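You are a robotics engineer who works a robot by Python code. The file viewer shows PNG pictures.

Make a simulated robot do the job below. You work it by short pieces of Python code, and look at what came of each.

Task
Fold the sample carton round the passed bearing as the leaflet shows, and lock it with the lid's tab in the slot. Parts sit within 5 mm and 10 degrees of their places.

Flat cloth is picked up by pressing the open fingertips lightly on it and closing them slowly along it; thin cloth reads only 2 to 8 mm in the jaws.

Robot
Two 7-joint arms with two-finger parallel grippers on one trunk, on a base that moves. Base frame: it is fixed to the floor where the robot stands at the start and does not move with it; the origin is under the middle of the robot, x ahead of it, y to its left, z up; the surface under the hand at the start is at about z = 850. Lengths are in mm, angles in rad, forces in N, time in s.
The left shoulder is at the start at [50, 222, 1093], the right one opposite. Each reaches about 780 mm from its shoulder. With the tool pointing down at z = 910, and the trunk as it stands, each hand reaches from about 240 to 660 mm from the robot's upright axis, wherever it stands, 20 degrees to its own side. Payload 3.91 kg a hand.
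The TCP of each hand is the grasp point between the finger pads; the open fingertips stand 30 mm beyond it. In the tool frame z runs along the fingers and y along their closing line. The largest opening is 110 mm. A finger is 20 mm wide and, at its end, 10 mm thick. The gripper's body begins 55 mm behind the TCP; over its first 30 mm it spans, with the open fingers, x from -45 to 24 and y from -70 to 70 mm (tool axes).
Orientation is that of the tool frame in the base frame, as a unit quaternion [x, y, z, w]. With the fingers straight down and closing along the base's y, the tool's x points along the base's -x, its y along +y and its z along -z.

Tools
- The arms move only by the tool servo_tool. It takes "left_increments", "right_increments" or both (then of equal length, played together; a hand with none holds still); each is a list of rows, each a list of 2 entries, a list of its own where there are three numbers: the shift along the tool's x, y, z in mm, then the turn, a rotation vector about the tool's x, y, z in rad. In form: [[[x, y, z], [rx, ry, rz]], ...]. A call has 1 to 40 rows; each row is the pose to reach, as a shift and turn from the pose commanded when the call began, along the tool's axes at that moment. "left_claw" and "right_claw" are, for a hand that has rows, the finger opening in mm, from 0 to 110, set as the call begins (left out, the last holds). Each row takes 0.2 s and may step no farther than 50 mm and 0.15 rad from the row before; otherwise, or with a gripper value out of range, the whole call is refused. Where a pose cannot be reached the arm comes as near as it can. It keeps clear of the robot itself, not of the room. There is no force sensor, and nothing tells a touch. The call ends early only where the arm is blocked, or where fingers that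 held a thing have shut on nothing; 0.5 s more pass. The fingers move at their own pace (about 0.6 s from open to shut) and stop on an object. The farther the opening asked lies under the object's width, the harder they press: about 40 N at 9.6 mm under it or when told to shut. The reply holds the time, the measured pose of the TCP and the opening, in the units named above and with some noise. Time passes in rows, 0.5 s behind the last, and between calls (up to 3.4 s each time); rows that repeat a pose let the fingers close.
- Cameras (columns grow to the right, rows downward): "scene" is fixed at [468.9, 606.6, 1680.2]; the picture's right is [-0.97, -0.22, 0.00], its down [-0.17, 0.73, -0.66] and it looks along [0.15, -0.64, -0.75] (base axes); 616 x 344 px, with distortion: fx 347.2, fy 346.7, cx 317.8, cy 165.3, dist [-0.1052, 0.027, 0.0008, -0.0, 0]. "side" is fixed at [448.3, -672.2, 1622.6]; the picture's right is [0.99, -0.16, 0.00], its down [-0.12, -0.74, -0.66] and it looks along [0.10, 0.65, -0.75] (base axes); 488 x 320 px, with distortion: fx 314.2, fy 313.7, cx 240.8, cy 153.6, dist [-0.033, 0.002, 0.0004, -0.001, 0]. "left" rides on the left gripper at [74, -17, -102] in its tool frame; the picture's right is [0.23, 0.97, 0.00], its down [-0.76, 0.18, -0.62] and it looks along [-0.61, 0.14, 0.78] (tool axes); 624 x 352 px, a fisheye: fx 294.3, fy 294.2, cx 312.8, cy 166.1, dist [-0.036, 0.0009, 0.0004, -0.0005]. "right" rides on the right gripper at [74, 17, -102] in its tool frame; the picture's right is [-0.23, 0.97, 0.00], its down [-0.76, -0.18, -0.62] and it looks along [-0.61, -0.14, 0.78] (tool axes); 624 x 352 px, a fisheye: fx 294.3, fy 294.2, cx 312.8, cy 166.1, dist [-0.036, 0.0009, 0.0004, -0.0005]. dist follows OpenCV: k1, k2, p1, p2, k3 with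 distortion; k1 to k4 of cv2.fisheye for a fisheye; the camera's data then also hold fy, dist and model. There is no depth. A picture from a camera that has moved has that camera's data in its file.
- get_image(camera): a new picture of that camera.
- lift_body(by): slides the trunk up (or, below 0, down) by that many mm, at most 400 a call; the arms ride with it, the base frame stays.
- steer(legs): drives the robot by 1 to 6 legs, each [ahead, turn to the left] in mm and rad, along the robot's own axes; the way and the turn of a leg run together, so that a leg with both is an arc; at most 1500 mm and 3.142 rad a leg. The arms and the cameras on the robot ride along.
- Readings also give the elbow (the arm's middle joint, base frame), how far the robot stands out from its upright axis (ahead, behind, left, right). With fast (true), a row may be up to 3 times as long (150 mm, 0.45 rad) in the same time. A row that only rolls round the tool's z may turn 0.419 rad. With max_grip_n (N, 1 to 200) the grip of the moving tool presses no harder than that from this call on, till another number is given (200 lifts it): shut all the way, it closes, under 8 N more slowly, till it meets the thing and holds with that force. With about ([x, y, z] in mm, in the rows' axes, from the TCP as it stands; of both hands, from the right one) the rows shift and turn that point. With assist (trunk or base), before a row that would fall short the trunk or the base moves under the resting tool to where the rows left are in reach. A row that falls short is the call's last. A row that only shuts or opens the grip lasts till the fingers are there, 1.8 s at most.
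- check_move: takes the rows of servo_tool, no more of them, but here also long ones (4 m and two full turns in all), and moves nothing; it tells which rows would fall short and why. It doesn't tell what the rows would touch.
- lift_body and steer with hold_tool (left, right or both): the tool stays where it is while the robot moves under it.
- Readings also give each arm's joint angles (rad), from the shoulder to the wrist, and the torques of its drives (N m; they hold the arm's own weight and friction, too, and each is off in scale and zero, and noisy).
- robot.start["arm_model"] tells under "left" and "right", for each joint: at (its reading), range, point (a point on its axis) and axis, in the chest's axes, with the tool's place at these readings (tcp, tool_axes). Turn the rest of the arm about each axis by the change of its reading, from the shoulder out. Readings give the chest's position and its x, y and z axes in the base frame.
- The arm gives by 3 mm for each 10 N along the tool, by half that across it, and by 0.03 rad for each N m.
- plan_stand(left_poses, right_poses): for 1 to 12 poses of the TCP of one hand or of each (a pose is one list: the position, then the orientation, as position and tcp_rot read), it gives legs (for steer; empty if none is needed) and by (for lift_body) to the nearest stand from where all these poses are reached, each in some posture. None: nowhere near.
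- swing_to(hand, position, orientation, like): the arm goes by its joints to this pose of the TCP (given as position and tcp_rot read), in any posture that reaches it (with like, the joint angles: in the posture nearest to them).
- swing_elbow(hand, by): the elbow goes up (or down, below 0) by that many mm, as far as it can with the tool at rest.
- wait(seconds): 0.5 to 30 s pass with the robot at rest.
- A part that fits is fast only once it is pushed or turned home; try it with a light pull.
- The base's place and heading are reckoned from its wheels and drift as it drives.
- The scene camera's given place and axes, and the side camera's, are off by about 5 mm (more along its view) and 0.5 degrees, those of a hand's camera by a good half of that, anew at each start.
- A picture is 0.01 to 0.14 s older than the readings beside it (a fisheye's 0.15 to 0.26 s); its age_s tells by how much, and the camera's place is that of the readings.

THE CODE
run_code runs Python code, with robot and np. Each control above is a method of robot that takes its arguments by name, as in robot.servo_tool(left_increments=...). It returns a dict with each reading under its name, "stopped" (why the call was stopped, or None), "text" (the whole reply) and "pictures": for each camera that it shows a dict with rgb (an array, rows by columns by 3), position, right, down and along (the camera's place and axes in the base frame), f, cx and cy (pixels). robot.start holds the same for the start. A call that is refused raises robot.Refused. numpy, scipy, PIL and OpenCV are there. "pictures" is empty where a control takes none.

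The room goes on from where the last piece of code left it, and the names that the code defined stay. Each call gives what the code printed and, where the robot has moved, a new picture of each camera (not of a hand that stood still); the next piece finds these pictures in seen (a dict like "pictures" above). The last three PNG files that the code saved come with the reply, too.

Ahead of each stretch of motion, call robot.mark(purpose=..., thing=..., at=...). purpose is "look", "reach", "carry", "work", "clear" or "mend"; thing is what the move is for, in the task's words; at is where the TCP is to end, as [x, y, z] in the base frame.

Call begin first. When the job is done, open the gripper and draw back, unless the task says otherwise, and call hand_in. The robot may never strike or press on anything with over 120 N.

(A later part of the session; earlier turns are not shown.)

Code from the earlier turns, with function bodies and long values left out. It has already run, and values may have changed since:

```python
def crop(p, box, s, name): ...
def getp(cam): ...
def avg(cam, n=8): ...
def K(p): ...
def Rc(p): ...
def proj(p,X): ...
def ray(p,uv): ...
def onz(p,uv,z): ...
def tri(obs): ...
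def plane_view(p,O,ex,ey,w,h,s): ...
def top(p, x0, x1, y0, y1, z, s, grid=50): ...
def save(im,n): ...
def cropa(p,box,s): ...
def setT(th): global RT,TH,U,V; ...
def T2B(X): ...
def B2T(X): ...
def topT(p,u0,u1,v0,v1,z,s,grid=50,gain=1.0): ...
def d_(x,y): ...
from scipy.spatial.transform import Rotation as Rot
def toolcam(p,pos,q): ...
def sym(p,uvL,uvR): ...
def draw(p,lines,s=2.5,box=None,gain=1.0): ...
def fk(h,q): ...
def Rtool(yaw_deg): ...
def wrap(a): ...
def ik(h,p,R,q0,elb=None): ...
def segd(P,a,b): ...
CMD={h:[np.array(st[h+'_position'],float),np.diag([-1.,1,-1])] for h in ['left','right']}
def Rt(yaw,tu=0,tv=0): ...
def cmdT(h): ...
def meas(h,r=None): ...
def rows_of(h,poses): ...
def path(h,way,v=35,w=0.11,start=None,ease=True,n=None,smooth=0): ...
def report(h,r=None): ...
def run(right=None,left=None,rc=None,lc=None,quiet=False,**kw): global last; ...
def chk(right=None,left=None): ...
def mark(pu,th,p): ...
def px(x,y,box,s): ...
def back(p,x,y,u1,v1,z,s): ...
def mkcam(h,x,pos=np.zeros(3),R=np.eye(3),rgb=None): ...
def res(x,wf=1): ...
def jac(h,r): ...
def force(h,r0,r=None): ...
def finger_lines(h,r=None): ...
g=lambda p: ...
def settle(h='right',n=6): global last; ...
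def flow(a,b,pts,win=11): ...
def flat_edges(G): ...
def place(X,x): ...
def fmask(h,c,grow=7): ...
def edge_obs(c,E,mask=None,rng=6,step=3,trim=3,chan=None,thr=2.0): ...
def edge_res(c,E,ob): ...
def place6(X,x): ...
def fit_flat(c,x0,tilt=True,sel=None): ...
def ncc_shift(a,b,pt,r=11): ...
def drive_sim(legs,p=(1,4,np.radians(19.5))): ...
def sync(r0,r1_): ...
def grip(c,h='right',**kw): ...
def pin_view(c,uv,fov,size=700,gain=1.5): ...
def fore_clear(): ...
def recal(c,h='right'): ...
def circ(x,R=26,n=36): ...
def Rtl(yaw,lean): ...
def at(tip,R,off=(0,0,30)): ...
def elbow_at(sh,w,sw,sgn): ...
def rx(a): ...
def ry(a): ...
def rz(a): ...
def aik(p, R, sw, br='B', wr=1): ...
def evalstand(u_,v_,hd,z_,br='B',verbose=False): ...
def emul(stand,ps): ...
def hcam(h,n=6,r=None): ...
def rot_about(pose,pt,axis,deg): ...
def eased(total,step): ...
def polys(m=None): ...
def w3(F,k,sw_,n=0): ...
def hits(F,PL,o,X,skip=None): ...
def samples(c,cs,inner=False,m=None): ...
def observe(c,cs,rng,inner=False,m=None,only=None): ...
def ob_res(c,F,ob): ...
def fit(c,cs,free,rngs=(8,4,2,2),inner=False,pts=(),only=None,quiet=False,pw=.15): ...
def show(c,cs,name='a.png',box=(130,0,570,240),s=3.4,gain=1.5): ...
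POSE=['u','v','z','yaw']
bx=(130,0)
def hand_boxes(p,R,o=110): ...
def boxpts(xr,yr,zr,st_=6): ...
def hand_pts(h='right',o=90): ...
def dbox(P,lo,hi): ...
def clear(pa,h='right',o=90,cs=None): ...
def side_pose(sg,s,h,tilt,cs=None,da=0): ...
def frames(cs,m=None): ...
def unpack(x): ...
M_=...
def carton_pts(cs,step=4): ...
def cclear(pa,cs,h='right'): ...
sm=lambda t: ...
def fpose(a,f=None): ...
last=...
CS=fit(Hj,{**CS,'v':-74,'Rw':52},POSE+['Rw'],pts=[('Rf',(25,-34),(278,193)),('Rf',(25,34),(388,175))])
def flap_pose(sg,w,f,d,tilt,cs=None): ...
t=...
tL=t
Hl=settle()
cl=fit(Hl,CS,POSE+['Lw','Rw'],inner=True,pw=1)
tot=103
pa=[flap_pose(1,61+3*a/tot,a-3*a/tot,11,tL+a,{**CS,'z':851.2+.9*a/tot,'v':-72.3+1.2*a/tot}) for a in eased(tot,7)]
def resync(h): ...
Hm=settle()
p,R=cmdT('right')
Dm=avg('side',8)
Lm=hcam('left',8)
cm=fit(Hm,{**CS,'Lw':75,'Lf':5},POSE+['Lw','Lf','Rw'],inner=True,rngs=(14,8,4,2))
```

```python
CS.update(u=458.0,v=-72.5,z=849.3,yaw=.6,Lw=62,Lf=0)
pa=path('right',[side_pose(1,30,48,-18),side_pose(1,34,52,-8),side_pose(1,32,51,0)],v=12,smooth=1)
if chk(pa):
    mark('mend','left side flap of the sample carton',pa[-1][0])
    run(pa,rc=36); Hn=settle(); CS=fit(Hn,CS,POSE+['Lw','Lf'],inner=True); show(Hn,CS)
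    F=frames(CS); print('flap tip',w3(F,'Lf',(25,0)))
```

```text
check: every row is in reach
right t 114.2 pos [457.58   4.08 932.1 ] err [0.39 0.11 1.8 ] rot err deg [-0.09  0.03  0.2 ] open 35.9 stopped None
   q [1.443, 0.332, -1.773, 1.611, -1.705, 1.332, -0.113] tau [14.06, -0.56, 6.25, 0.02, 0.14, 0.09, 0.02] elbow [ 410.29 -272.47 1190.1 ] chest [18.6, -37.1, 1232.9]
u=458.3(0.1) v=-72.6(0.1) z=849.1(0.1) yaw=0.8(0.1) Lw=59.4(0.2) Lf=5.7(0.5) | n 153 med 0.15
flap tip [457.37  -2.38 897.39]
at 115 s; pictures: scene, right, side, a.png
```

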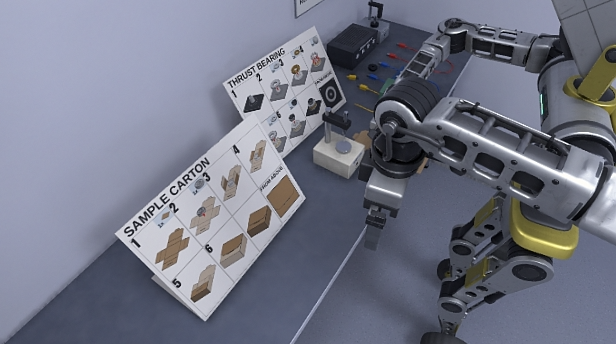

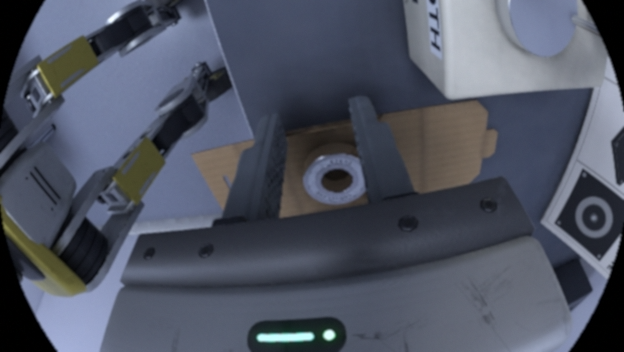

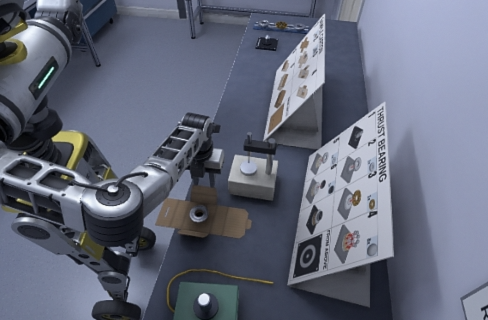

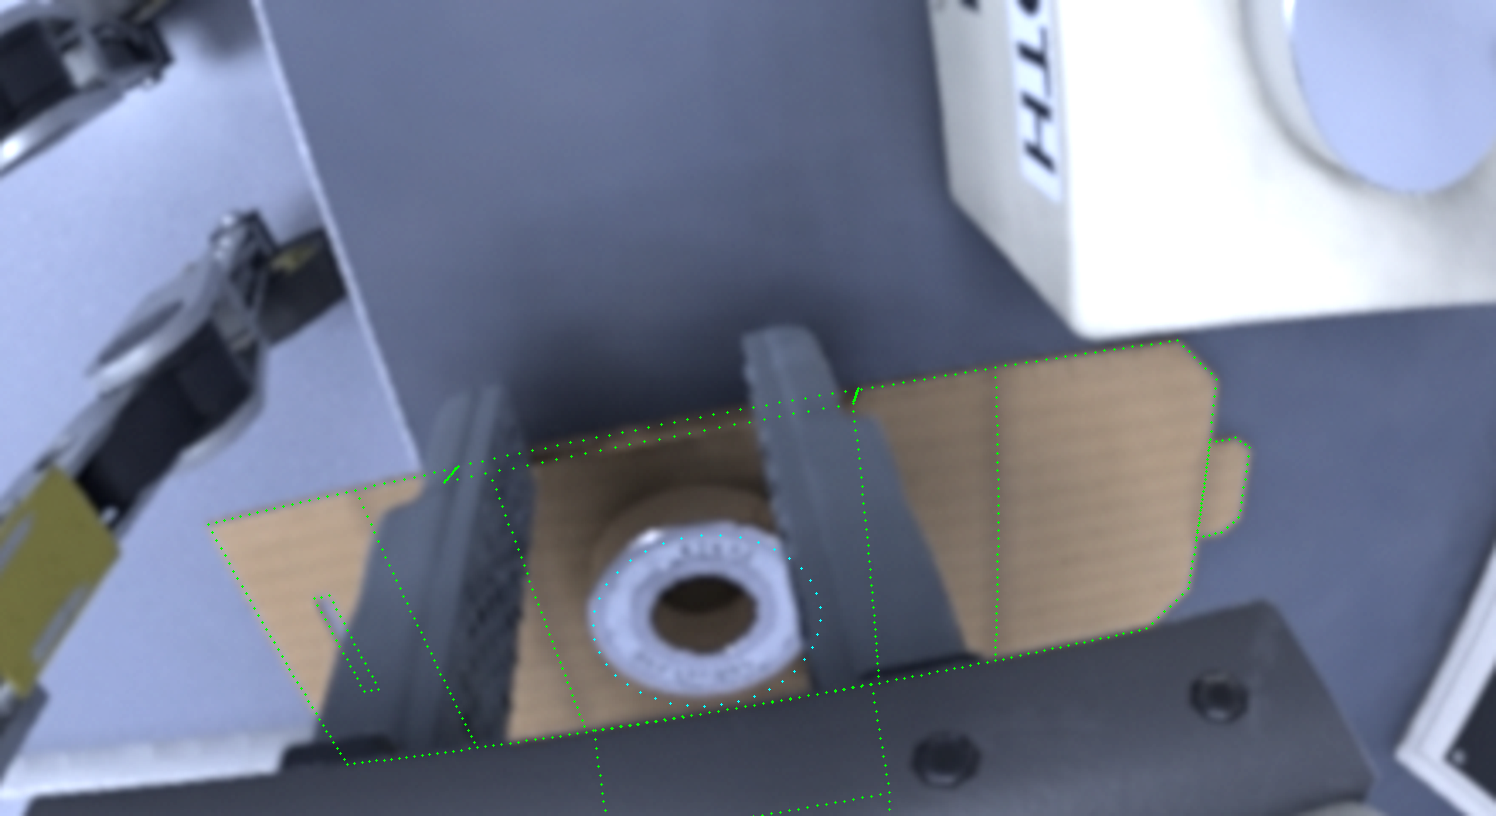

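```python
def tipxy(w,f,d=25,off=.7):
    w_,a_=np.radians(w),np.radians(w+f)
    return M_['hs']*np.cos(w_)+d*np.cos(a_)+off*np.sin(a_),M_['hs']*np.sin(w_)+d*np.sin(a_)-off*np.cos(a_)
pa=[side_pose(1,s_,h_,0) for s_,h_ in [(30,50.4),(27,49.4),(24,48.5),(20,47.3),(15,47.3),(9,47.5),(2,47),tipxy(70,62)]]
if chk(pa):
    mark('work','left side flap of the sample carton',side_pose(1,*tipxy(76,128),26)[0])
    run(pa,rc=50); Ho=settle(); co=fit(Ho,{**CS,'Lw':70,'Lf':62},POSE+['Lw','Lf'],inner=True,rngs=(10,6,3,2)); show(Ho,co)
```

```text
check: every row is in reach
right t 116.6 pos [458.96 -33.94 926.2 ] err [1.15 0.2  0.12] rot err deg [-0.16 -0.07  0.01] open 49.9 stopped None
   q [1.442, 0.454, -1.789, 1.702, -1.726, 1.314, -0.14] tau [12.97, 0.03, 5.57, -0.42, -0.01, -0.02, 0.02] elbow [ 404.89 -306.95 1193.7 ] chest [18.4, -37.2, 1232.9]
u=457.9(0.1) v=-72.1(0.1) z=850.1(0.1) yaw=0.6(0.0) Lw=66.8(0.2) Lf=64.3(1.3) | n 247 med 0.19
at 117 s; pictures: scene, right, side, a.png
```

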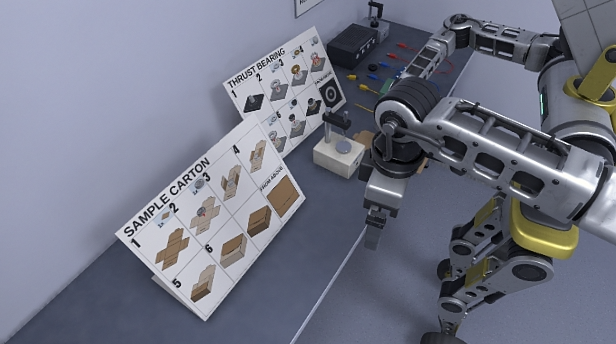

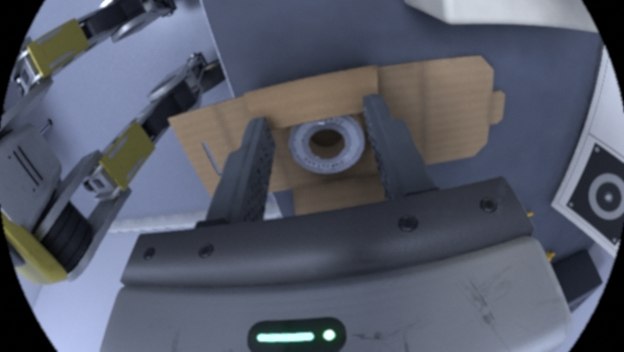

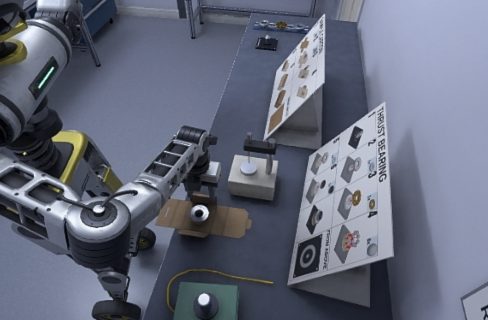

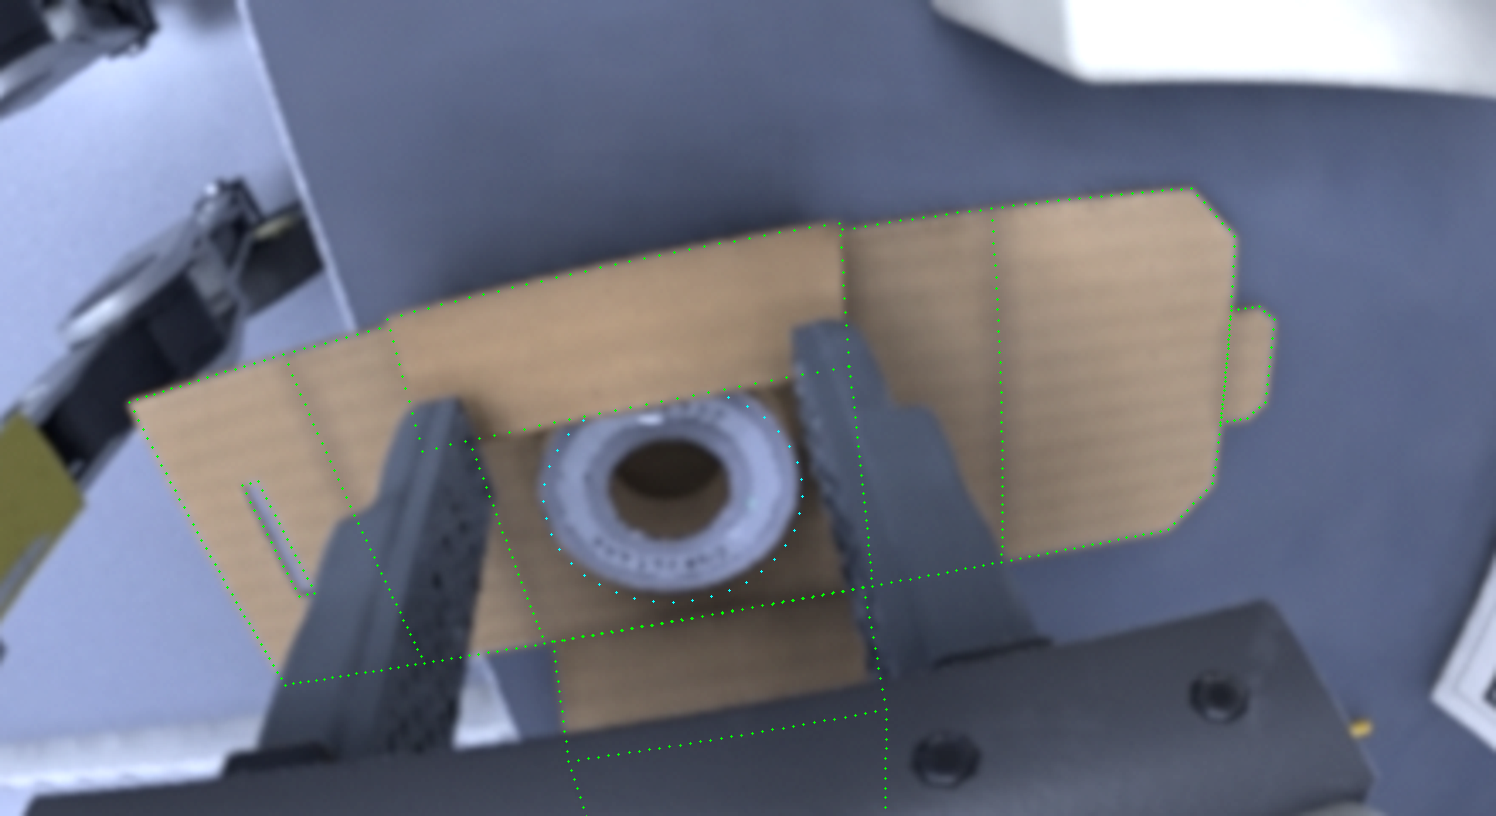

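```python
CS.update(u=458.,v=-72.2,z=849.8,yaw=.6)
def press_path(sg,keys,step=7,xo=1.5):
    out=[]
    for a,b in zip(keys,keys[1:]):
        a=np.array(a,float); b=np.array(b,float)
        n=int(np.ceil(max(np.linalg.norm(np.subtract(tipxy(*a[:2]),tipxy(*b[:2])))/step,abs(a[2]-b[2])/7)))
        for t in np.arange(1,n+1)/n:
            w,f,tl=a+(b-a)*t; p,R=side_pose(sg,*tipxy(w,f),tl); out.append((p-xo*R[:,0],R))
    return out
pa=press_path(1,[(67,64,0),(90,89,5),(77,127,27)],6)
clear(pa,o=50); cclear(pa,{**CS,'Lw':90,'Lf':90})
pb=press_path(1,[(77,127,27),(75,95,8),(63,58,0)],8)
pb+=path('right',[side_pose(1,-10,55,0),side_pose(-1,30,52,0),side_pose(-1,41,46,0)],start=pb[-1],v=25,smooth=1)
if chk(pa+pb):
    run(pa); Hp=settle(); cp=fit(Hp,{**CS,'Lw':77,'Lf':127},POSE+['Lw','Lf'],inner=True); show(Hp,cp,'b.png')
    if abs(cp['Lf']-127)<12:
        mark('reach','right side flap of the sample carton',pb[-1][0])
        run(pb); Hq=settle(); CS=fit(Hq,{**cp,'Lw':62,'Lf':62},POSE+['Rw'],inner=True); show(Hq,CS); print('flap tip',w3(frames(CS),'Rf',(25,0)))
```

```text
body {'table': 74, 'white': 70, 'gauge': 63, 'green': 131, 'spindle': 134, 'TB': 214} fingers {'table': 12.9}
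body to carton 41.2
check: every row is in reach
right t 119.5 pos [460.28 -60.74 896.5 ] err [ 2.42 -1.63  1.31] rot err deg [0.01 0.06 0.25] open 49.9 stopped None
   q [1.232, 0.787, -1.698, 1.806, -1.693, 0.836, -0.443] tau [11.45, 1.57, 6.12, 0.48, 0.2, -0.48, -0.06] elbow [ 357.71 -401.42 1155.3 ] chest [18.6, -37.0, 1232.9]
u=457.5(0.1) v=-70.8(0.1) z=849.3(0.1) yaw=0.8(0.0) Lw=80.6(0.2) Lf=124.5(0.8) | n 217 med 0.21
right t 123.1 pos [ 460.08 -157.56  926.  ] err [1.19 0.37 0.2 ] rot err deg [0.07 0.05 0.2 ] open 49.9 stopped None
   q [1.456, 0.85, -1.819, 1.906, -1.754, 1.278, -0.328] tau [11.69, 0.19, 5.69, -0.25, 0.06, 0.06, 0.04] elbow [ 356.52 -413.93 1202.8 ] chest [18.5, -37.2, 1232.2]
u=457.6(0.1) v=-72.8(0.1) z=849.9(0.2) yaw=0.8(0.0) Rw=53.6(0.2) | n 153 med 0.1
flap tip [ 458.63 -149.88  893.96]
at 124 s; pictures: scene, right, side, b.png, a.png
```

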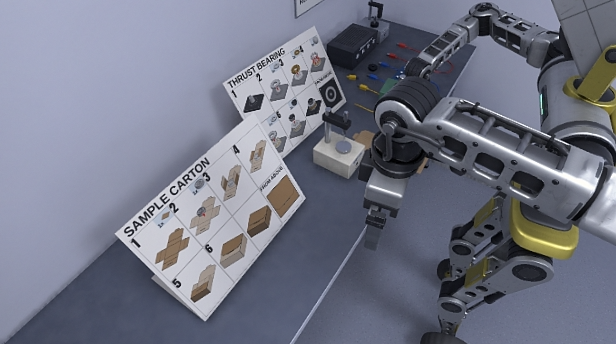

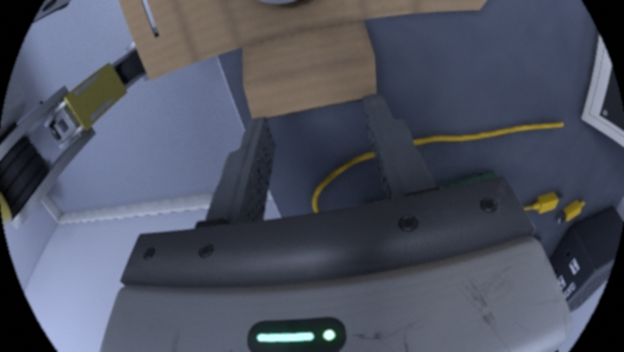

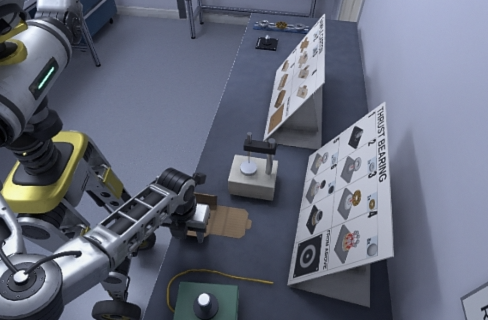

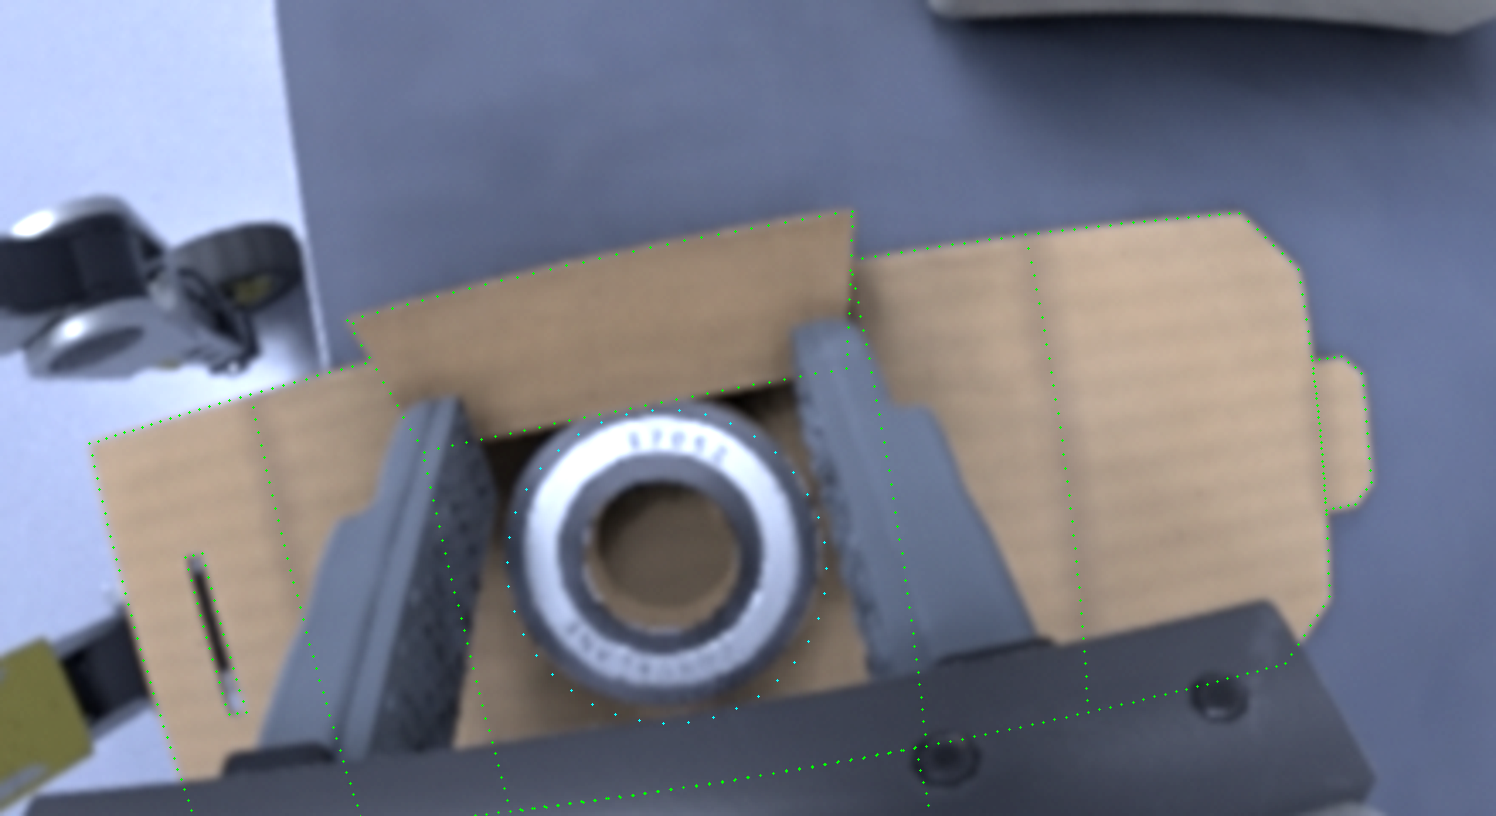

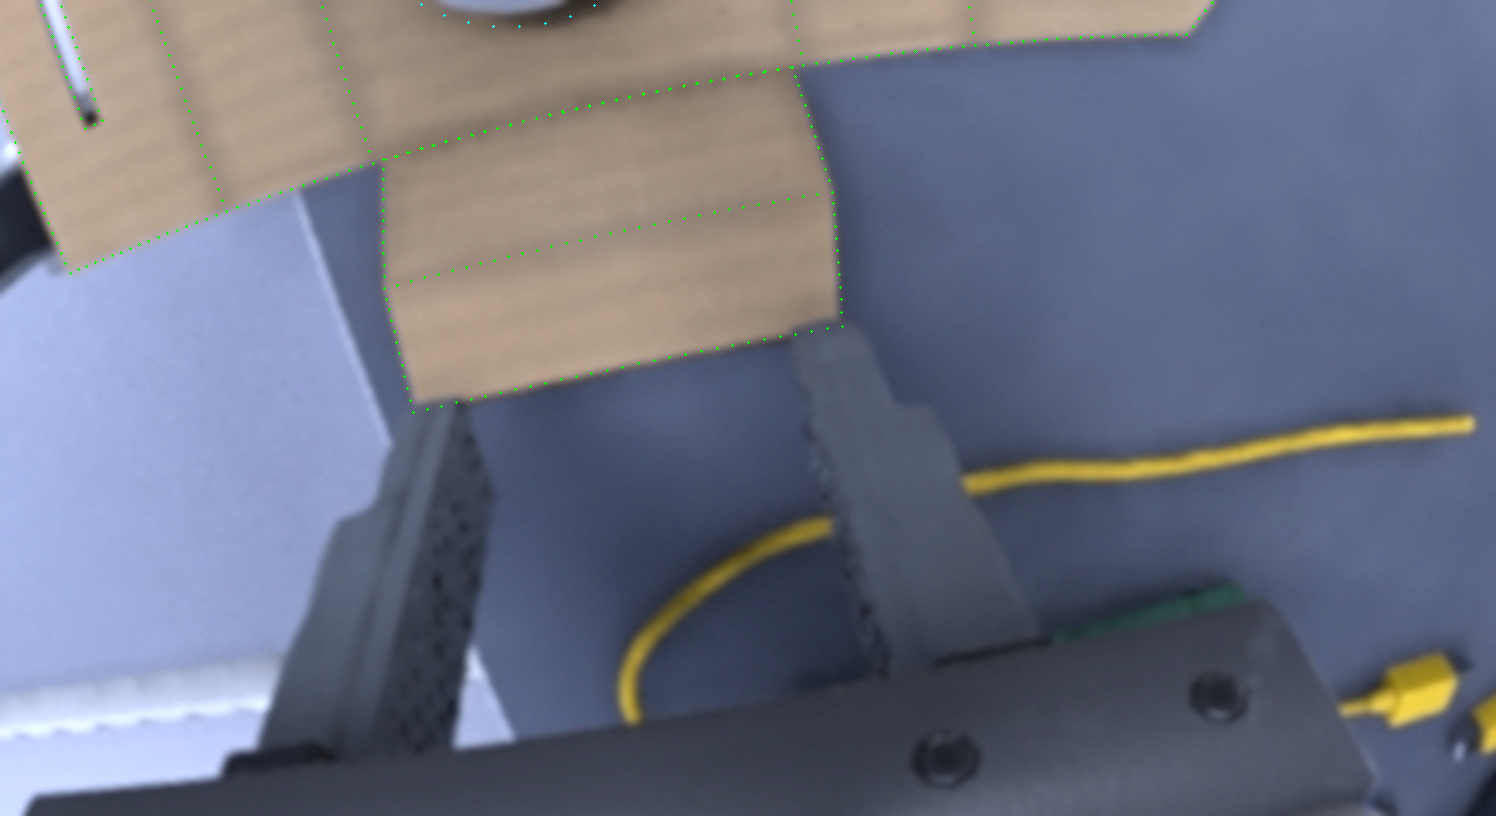

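```python
pa=[side_pose(-1,s_,h_,0) for s_,h_ in [(37.5,44.8),(34,43.5),(30,42.0),(24,44),(17,45.8),(9,46.6),(1,46.6),tipxy(70,64)]]
if chk(pa):
    mark('work','right side flap of the sample carton',side_pose(-1,*tipxy(76,128),-26)[0])
    run(pa); Ho=settle(); co=fit(Ho,{**CS,'Rw':70,'Rf':62},POSE+['Rw','Rf','Lw','Lf'],inner=True,rngs=(10,6,3,2)); show(Ho,co)
```

```text
check: every row is in reach
right t 125.4 pos [ 458.96 -110.64  925.8 ] err [ 0.85  0.22 -0.49] rot err deg [-0.02  0.12  0.03] open 49.9 stopped None
   q [1.456, 0.7, -1.815, 1.848, -1.745, 1.288, -0.236] tau [12.01, 0.21, 6.0, -0.25, 0.01, 0.04, 0.02] elbow [ 379.99 -376.24 1199.4 ] chest [18.7, -37.0, 1233.0]
u=457.6(0.1) v=-72.3(0.1) z=850.7(0.1) yaw=0.8(0.0) Rw=68.0(16.8) Rf=62.0(16.7) Lw=62.0(16.7) Lf=62.0(16.7) | n 149 med 0.19
at 126 s; pictures: scene, right, side, a.png
```

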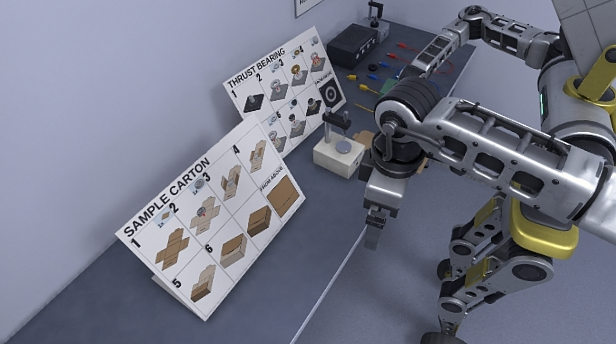

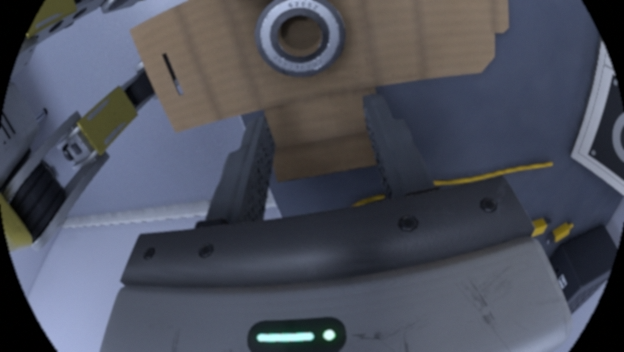

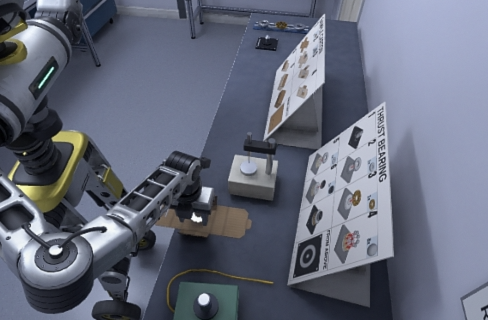

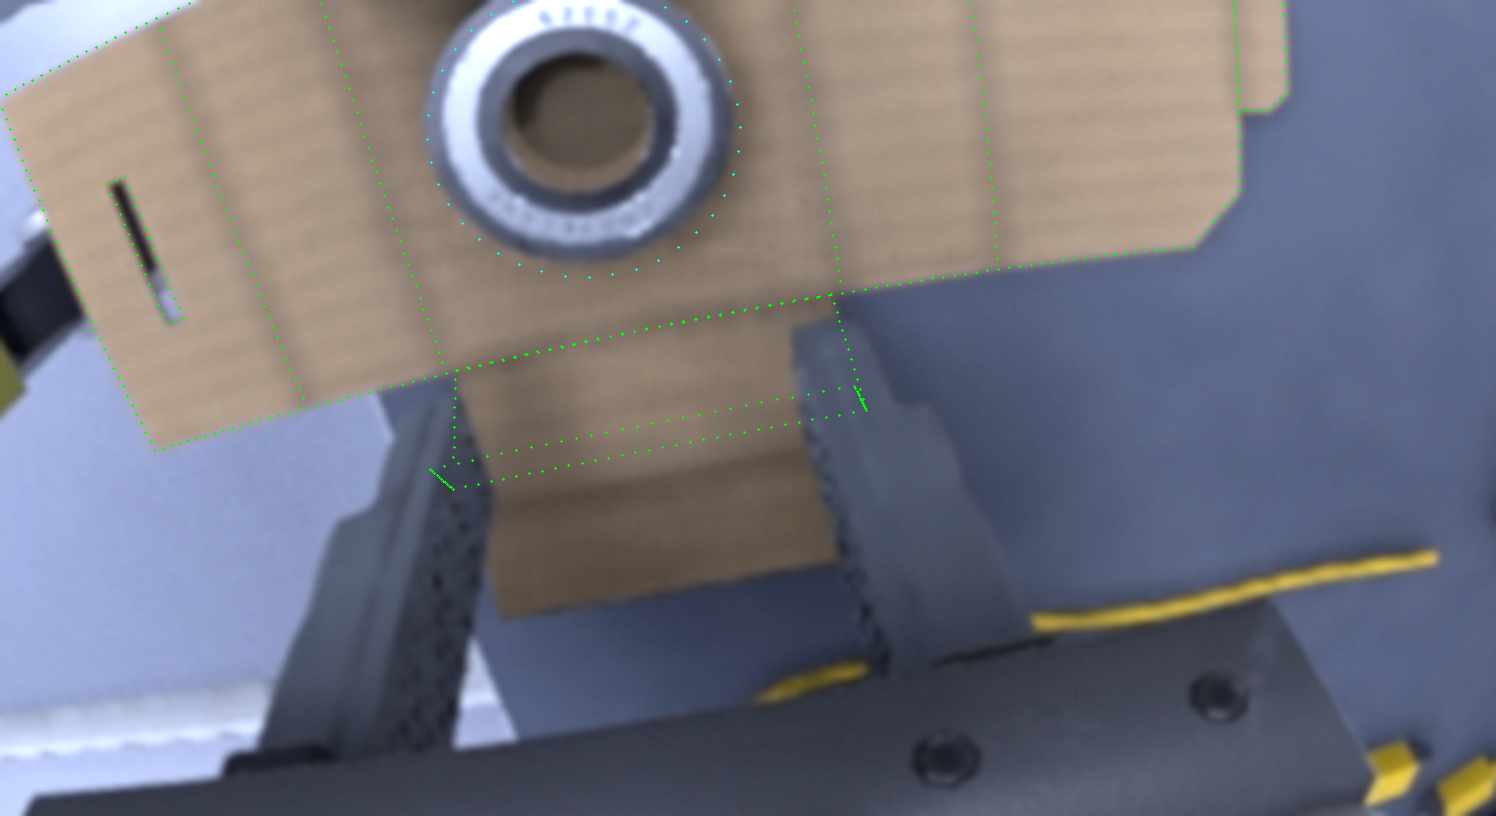

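```python
CS.update({k:co[k] for k in POSE})
for ho in (0,-.8):
    M_['ho']=ho
    co=fit(Ho,{**CS,'Rw':45,'Rf':15},POSE+['Rw','Rf'],inner=True,rngs=(6,3,2),pts=[('Rf',(25,-34),px(500,620,bx,3.4)),('Rf',(0,0),px(660,476,bx,3.4))]); print(w3(frames(co),'Rf',(25,0)))
    cq=fit(Hq,{**CS,'Rw':52,'Rf':0},POSE+['Rw','Rf'],inner=True,rngs=(6,3,2),pts=[('Rf',(25,-34),px(414,404,bx,3.4)),('Rf',(25,34),px(838,315,bx,3.4))]); print(w3(frames(cq),'Rf',(25,0)))
show(Ho,co)
Do=avg('side',8); Lo=hcam('left',8)
save(np.hstack([cropa(Do,(150,180,230,260),9),np.clip(cropa(Lo,(40,0,120,80),9)*1.6,0,255).astype(np.uint8)]),'b.png')
```

```text
u=457.7(0.1) v=-72.3(0.1) z=850.7(0.1) yaw=0.8(0.0) Rw=38.5(2.9) Rf=32.1(2.9) | n 171 med 0.18
[ 458.7  -148.41  892.74]
u=457.6(0.1) v=-72.8(0.1) z=850.0(0.2) yaw=0.8(0.0) Rw=52.5(0.9) Rf=2.7(1.9) | n 153 med 0.1
[ 458.62 -149.8   894.06]
u=457.7(0.1) v=-72.3(0.1) z=850.7(0.1) yaw=0.8(0.0) Rw=41.1(2.7) Rf=25.2(3.0) | n 172 med 0.18
[ 458.71 -148.58  892.6 ]
u=457.6(0.1) v=-72.8(0.1) z=850.1(0.2) yaw=0.8(0.0) Rw=51.9(0.9) Rf=0.4(2.0) | n 153 med 0.1
[ 458.64 -150.37  892.91]
at 126 s; pictures: a.png, b.png
```

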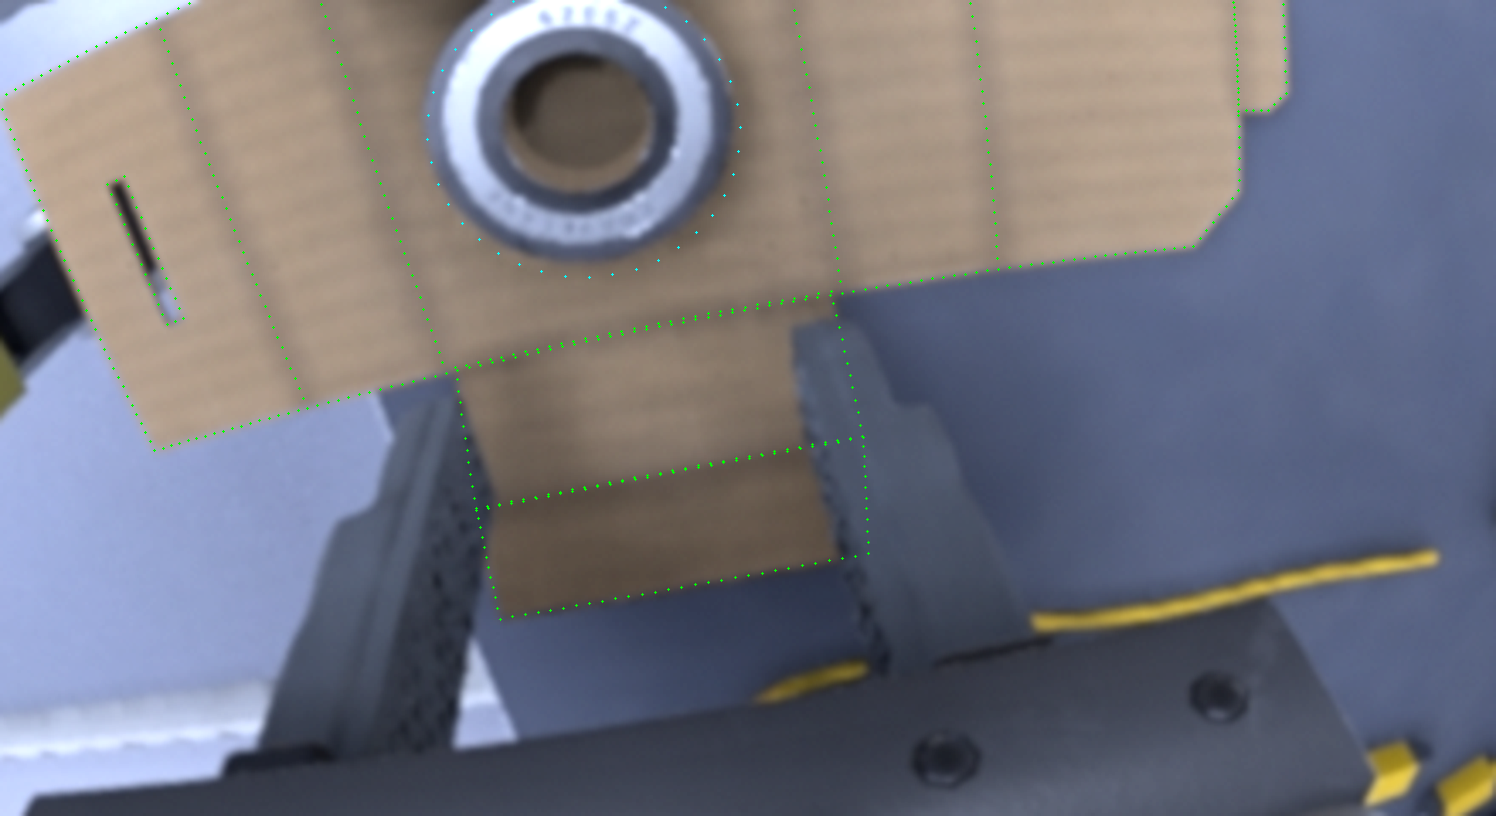

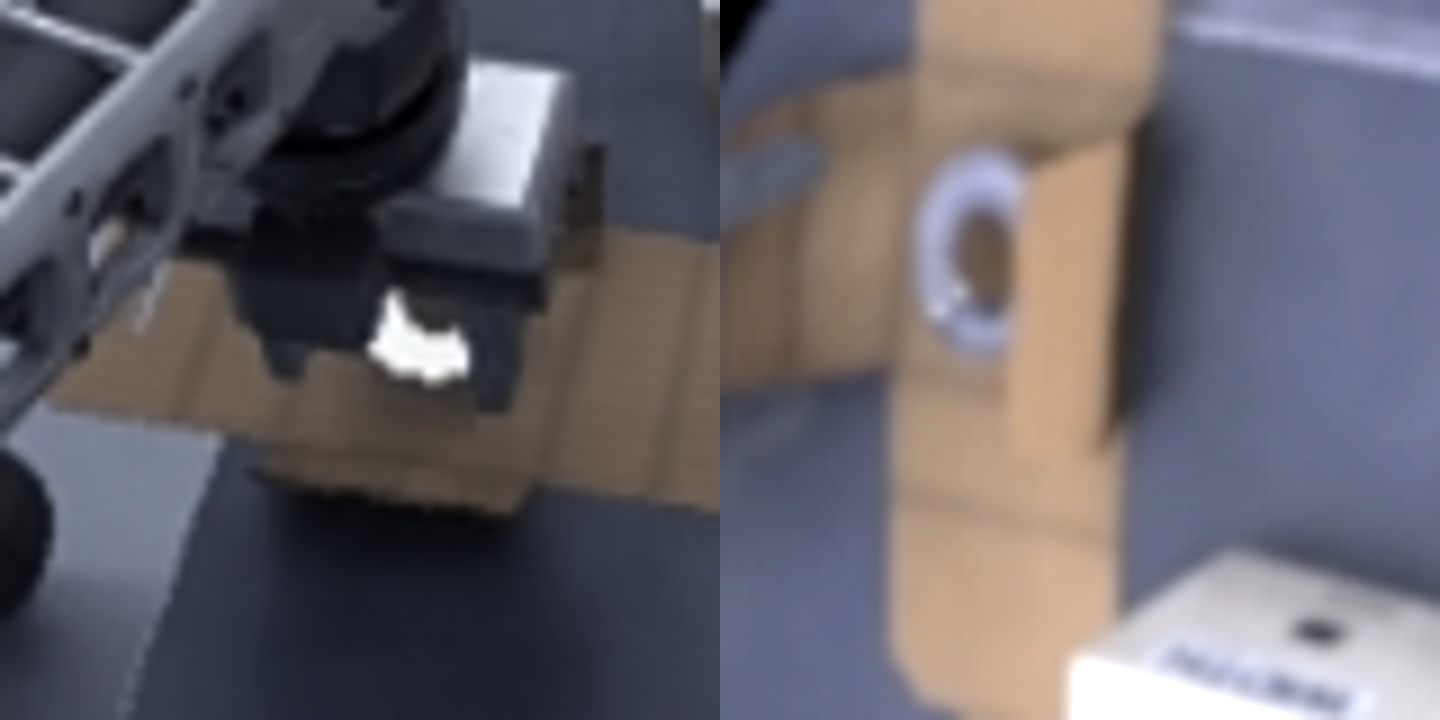

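```python
CS.update(Rw=42,Rf=24,z=850.3,v=-72.3)
def tipxy(w,f,d=25.3,off=.5):
    X=w3(frames({**CS,'u':0,'v':0,'z':0,'yaw':0,'Lw':w,'Lf':f}),'Lf',(d,0),-off*np.clip((w+f-90)/40,-1,1)); return X[1]-M_['b'],X[2]
s0,h0=tipxy(42,24); print(s0,h0)
pa=path('right',[side_pose(-1,10,52,8),side_pose(-1,s0+4,h0+7,20)],v=18)+[side_pose(-1,s0+2,h0+1.5,20)]
pa+=press_path(-1,[(42,24,20),(39,36,20),(52,50,14),(72,64,0)],6,xo=1.5)
clear(pa,o=50)
if chk(pa):
    mark('mend','right side flap of the sample carton',pa[-1][0])
    run(pa); Ho=settle(); co=fit(Ho,{**CS,'Rw':72,'Rf':64},POSE+['Rw','Rf'],inner=True,rngs=(10,6,3,2)); show(Ho,co)
```

```text
31.356938383089478 42.633289394599274
body {'table': 107, 'white': 117, 'gauge': 90, 'green': 64, 'spindle': 70, 'TB': 229} fingers {}
check: every row is in reach
right t 129.1 pos [ 459.13 -109.63  926.1 ] err [ 0.98 -0.33  1.  ] rot err deg [-0.12  0.18  0.  ] open 49.9 stopped None
   q [1.456, 0.691, -1.822, 1.843, -1.745, 1.285, -0.232] tau [12.51, 0.68, 5.31, -0.45, 0.05, 0.09, 0.01] elbow [ 383.2  -373.62 1200.  ] chest [18.7, -38.0, 1231.7]
u=457.6(0.1) v=-72.5(0.1) z=850.5(0.1) yaw=0.6(0.0) Rw=66.9(0.3) Rf=69.2(0.5) | n 199 med 0.16
at 130 s; pictures: scene, side, a.png
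```

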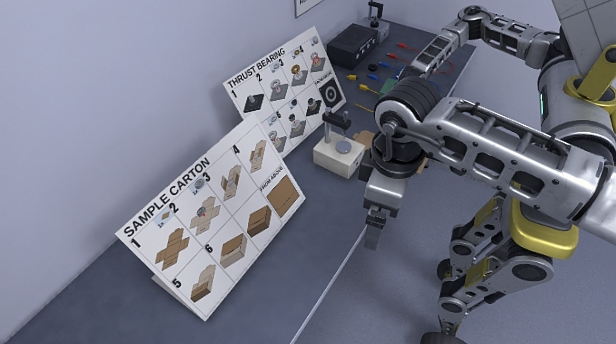

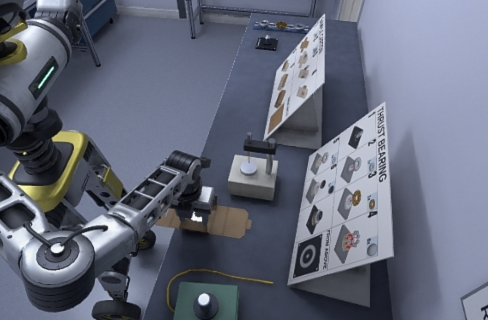

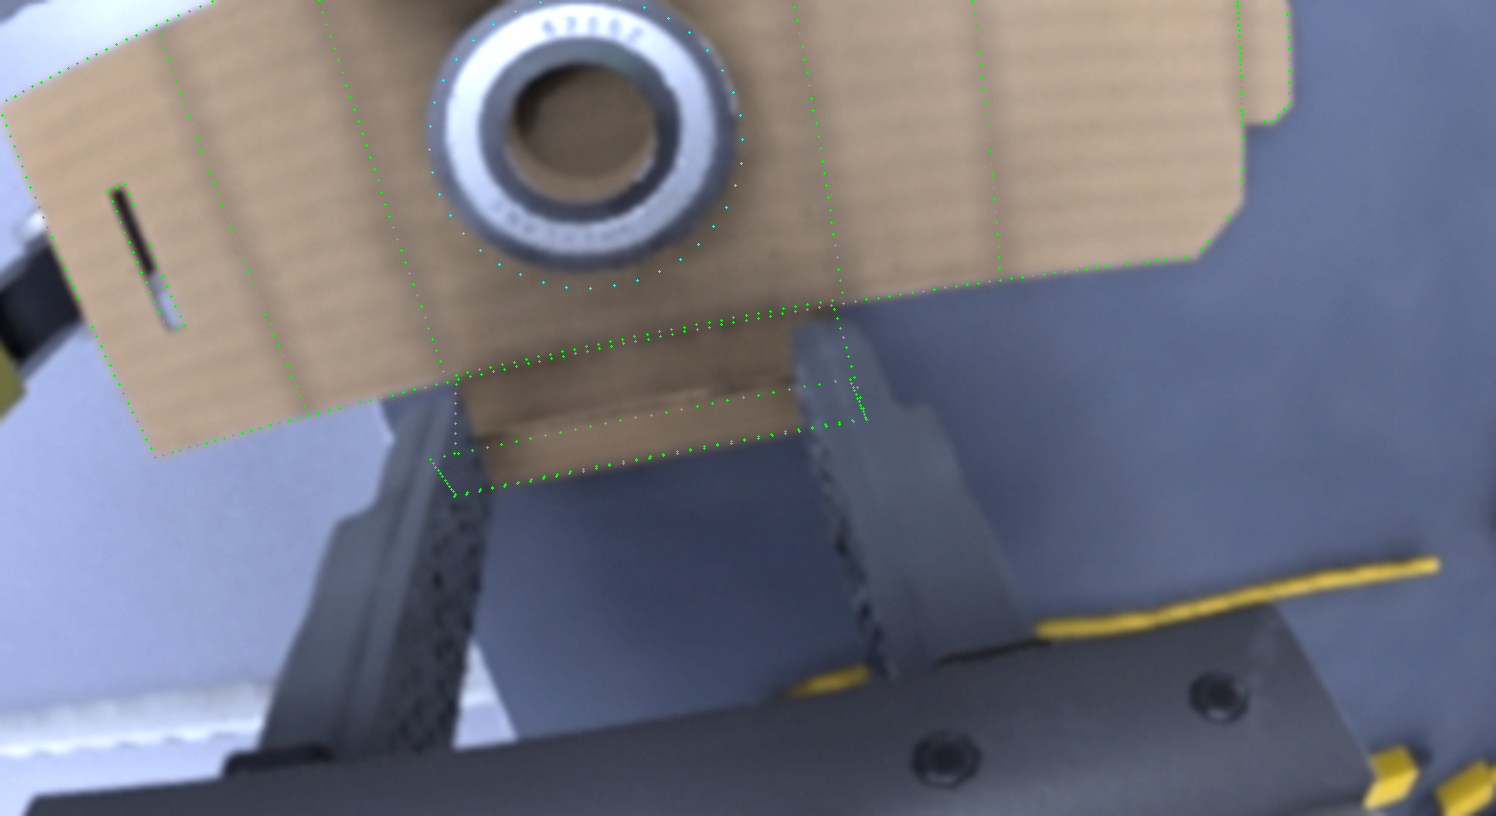

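```python
CS.update({k:co[k] for k in POSE})
pa=press_path(-1,[(70,66,0),(100,56,0),(124,56,-2),(95,92,-9),(78,127,-27)],6.5,xo=-.7)
pb=press_path(-1,[(78,127,-27),(75,95,-8),(63,58,0)],8,xo=-.7)
pb+=path('right',[side_pose(-1,-5,56,0),side_pose(-1,-44.6,62,0)],start=pb[-1],v=20,smooth=1)
clear(pa,o=50); cclear(pa,CS)
if chk(pa):
    mark('work','right side flap of the sample carton',pa[-1][0])
    run(pa); Hp=hcam('right'); cp=fit(Hp,{**CS,'Rw':78,'Rf':127},POSE+['Rw','Rf'],inner=True); show(Hp,cp,'b.png')
    mark('clear','right side flap of the sample carton',pb[-1][0])
    run(pb); Hq=settle(); CS=fit(Hq,{**CS,'Rw':62,'Rf':62},POSE+['Rw','Rf','Lw','Lf'],inner=True,rngs=(12,8,4,2)); show(Hq,CS)
```

```text
body {'table': 81, 'white': 44, 'gauge': 64, 'green': 136, 'spindle': 145, 'TB': 216} fingers {'table': 12.0}
body to carton 38.1
check: every row is in reach
right t 132.8 pos [458.66 -86.14 894.9 ] err [0.91 0.22 0.63] rot err deg [-0.11  0.03 -0.03] open 49.9 stopped None
   q [1.433, 0.283, -1.953, 1.531, -1.752, 1.614, -0.106] tau [13.85, 0.62, 5.03, -0.14, -0.11, 0.24, 0.03] elbow [ 410.27 -259.85 1185.2 ] chest [18.4, -38.3, 1231.7]
u=457.7(0.1) v=-73.5(0.1) z=849.9(0.1) yaw=0.6(0.1) Rw=75.3(0.7) Rf=135.7(1.3) | n 277 med 0.24
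right t 135.3 pos [458.42 -71.69 942.2 ] err [ 0.83  0.96 -0.31] rot err deg [-0.22 -0.16  0.09] open 49.9 stopped None
   q [1.484, 0.581, -1.794, 1.806, -1.71, 1.325, -0.169] tau [12.72, 0.44, 6.16, -0.31, 0.04, -0.03, 0.02] elbow [ 395.11 -345.85 1207.4 ] chest [18.5, -38.3, 1232.0]
u=458.1(0.1) v=-73.2(0.1) z=850.3(0.1) yaw=0.6(0.0) Rw=58.7(1.3) Rf=64.8(1.9) Lw=60.3(0.2) Lf=64.7(0.5) | n 263 med 0.16
at 136 s; pictures: scene, right, side, b.png, a.png
```

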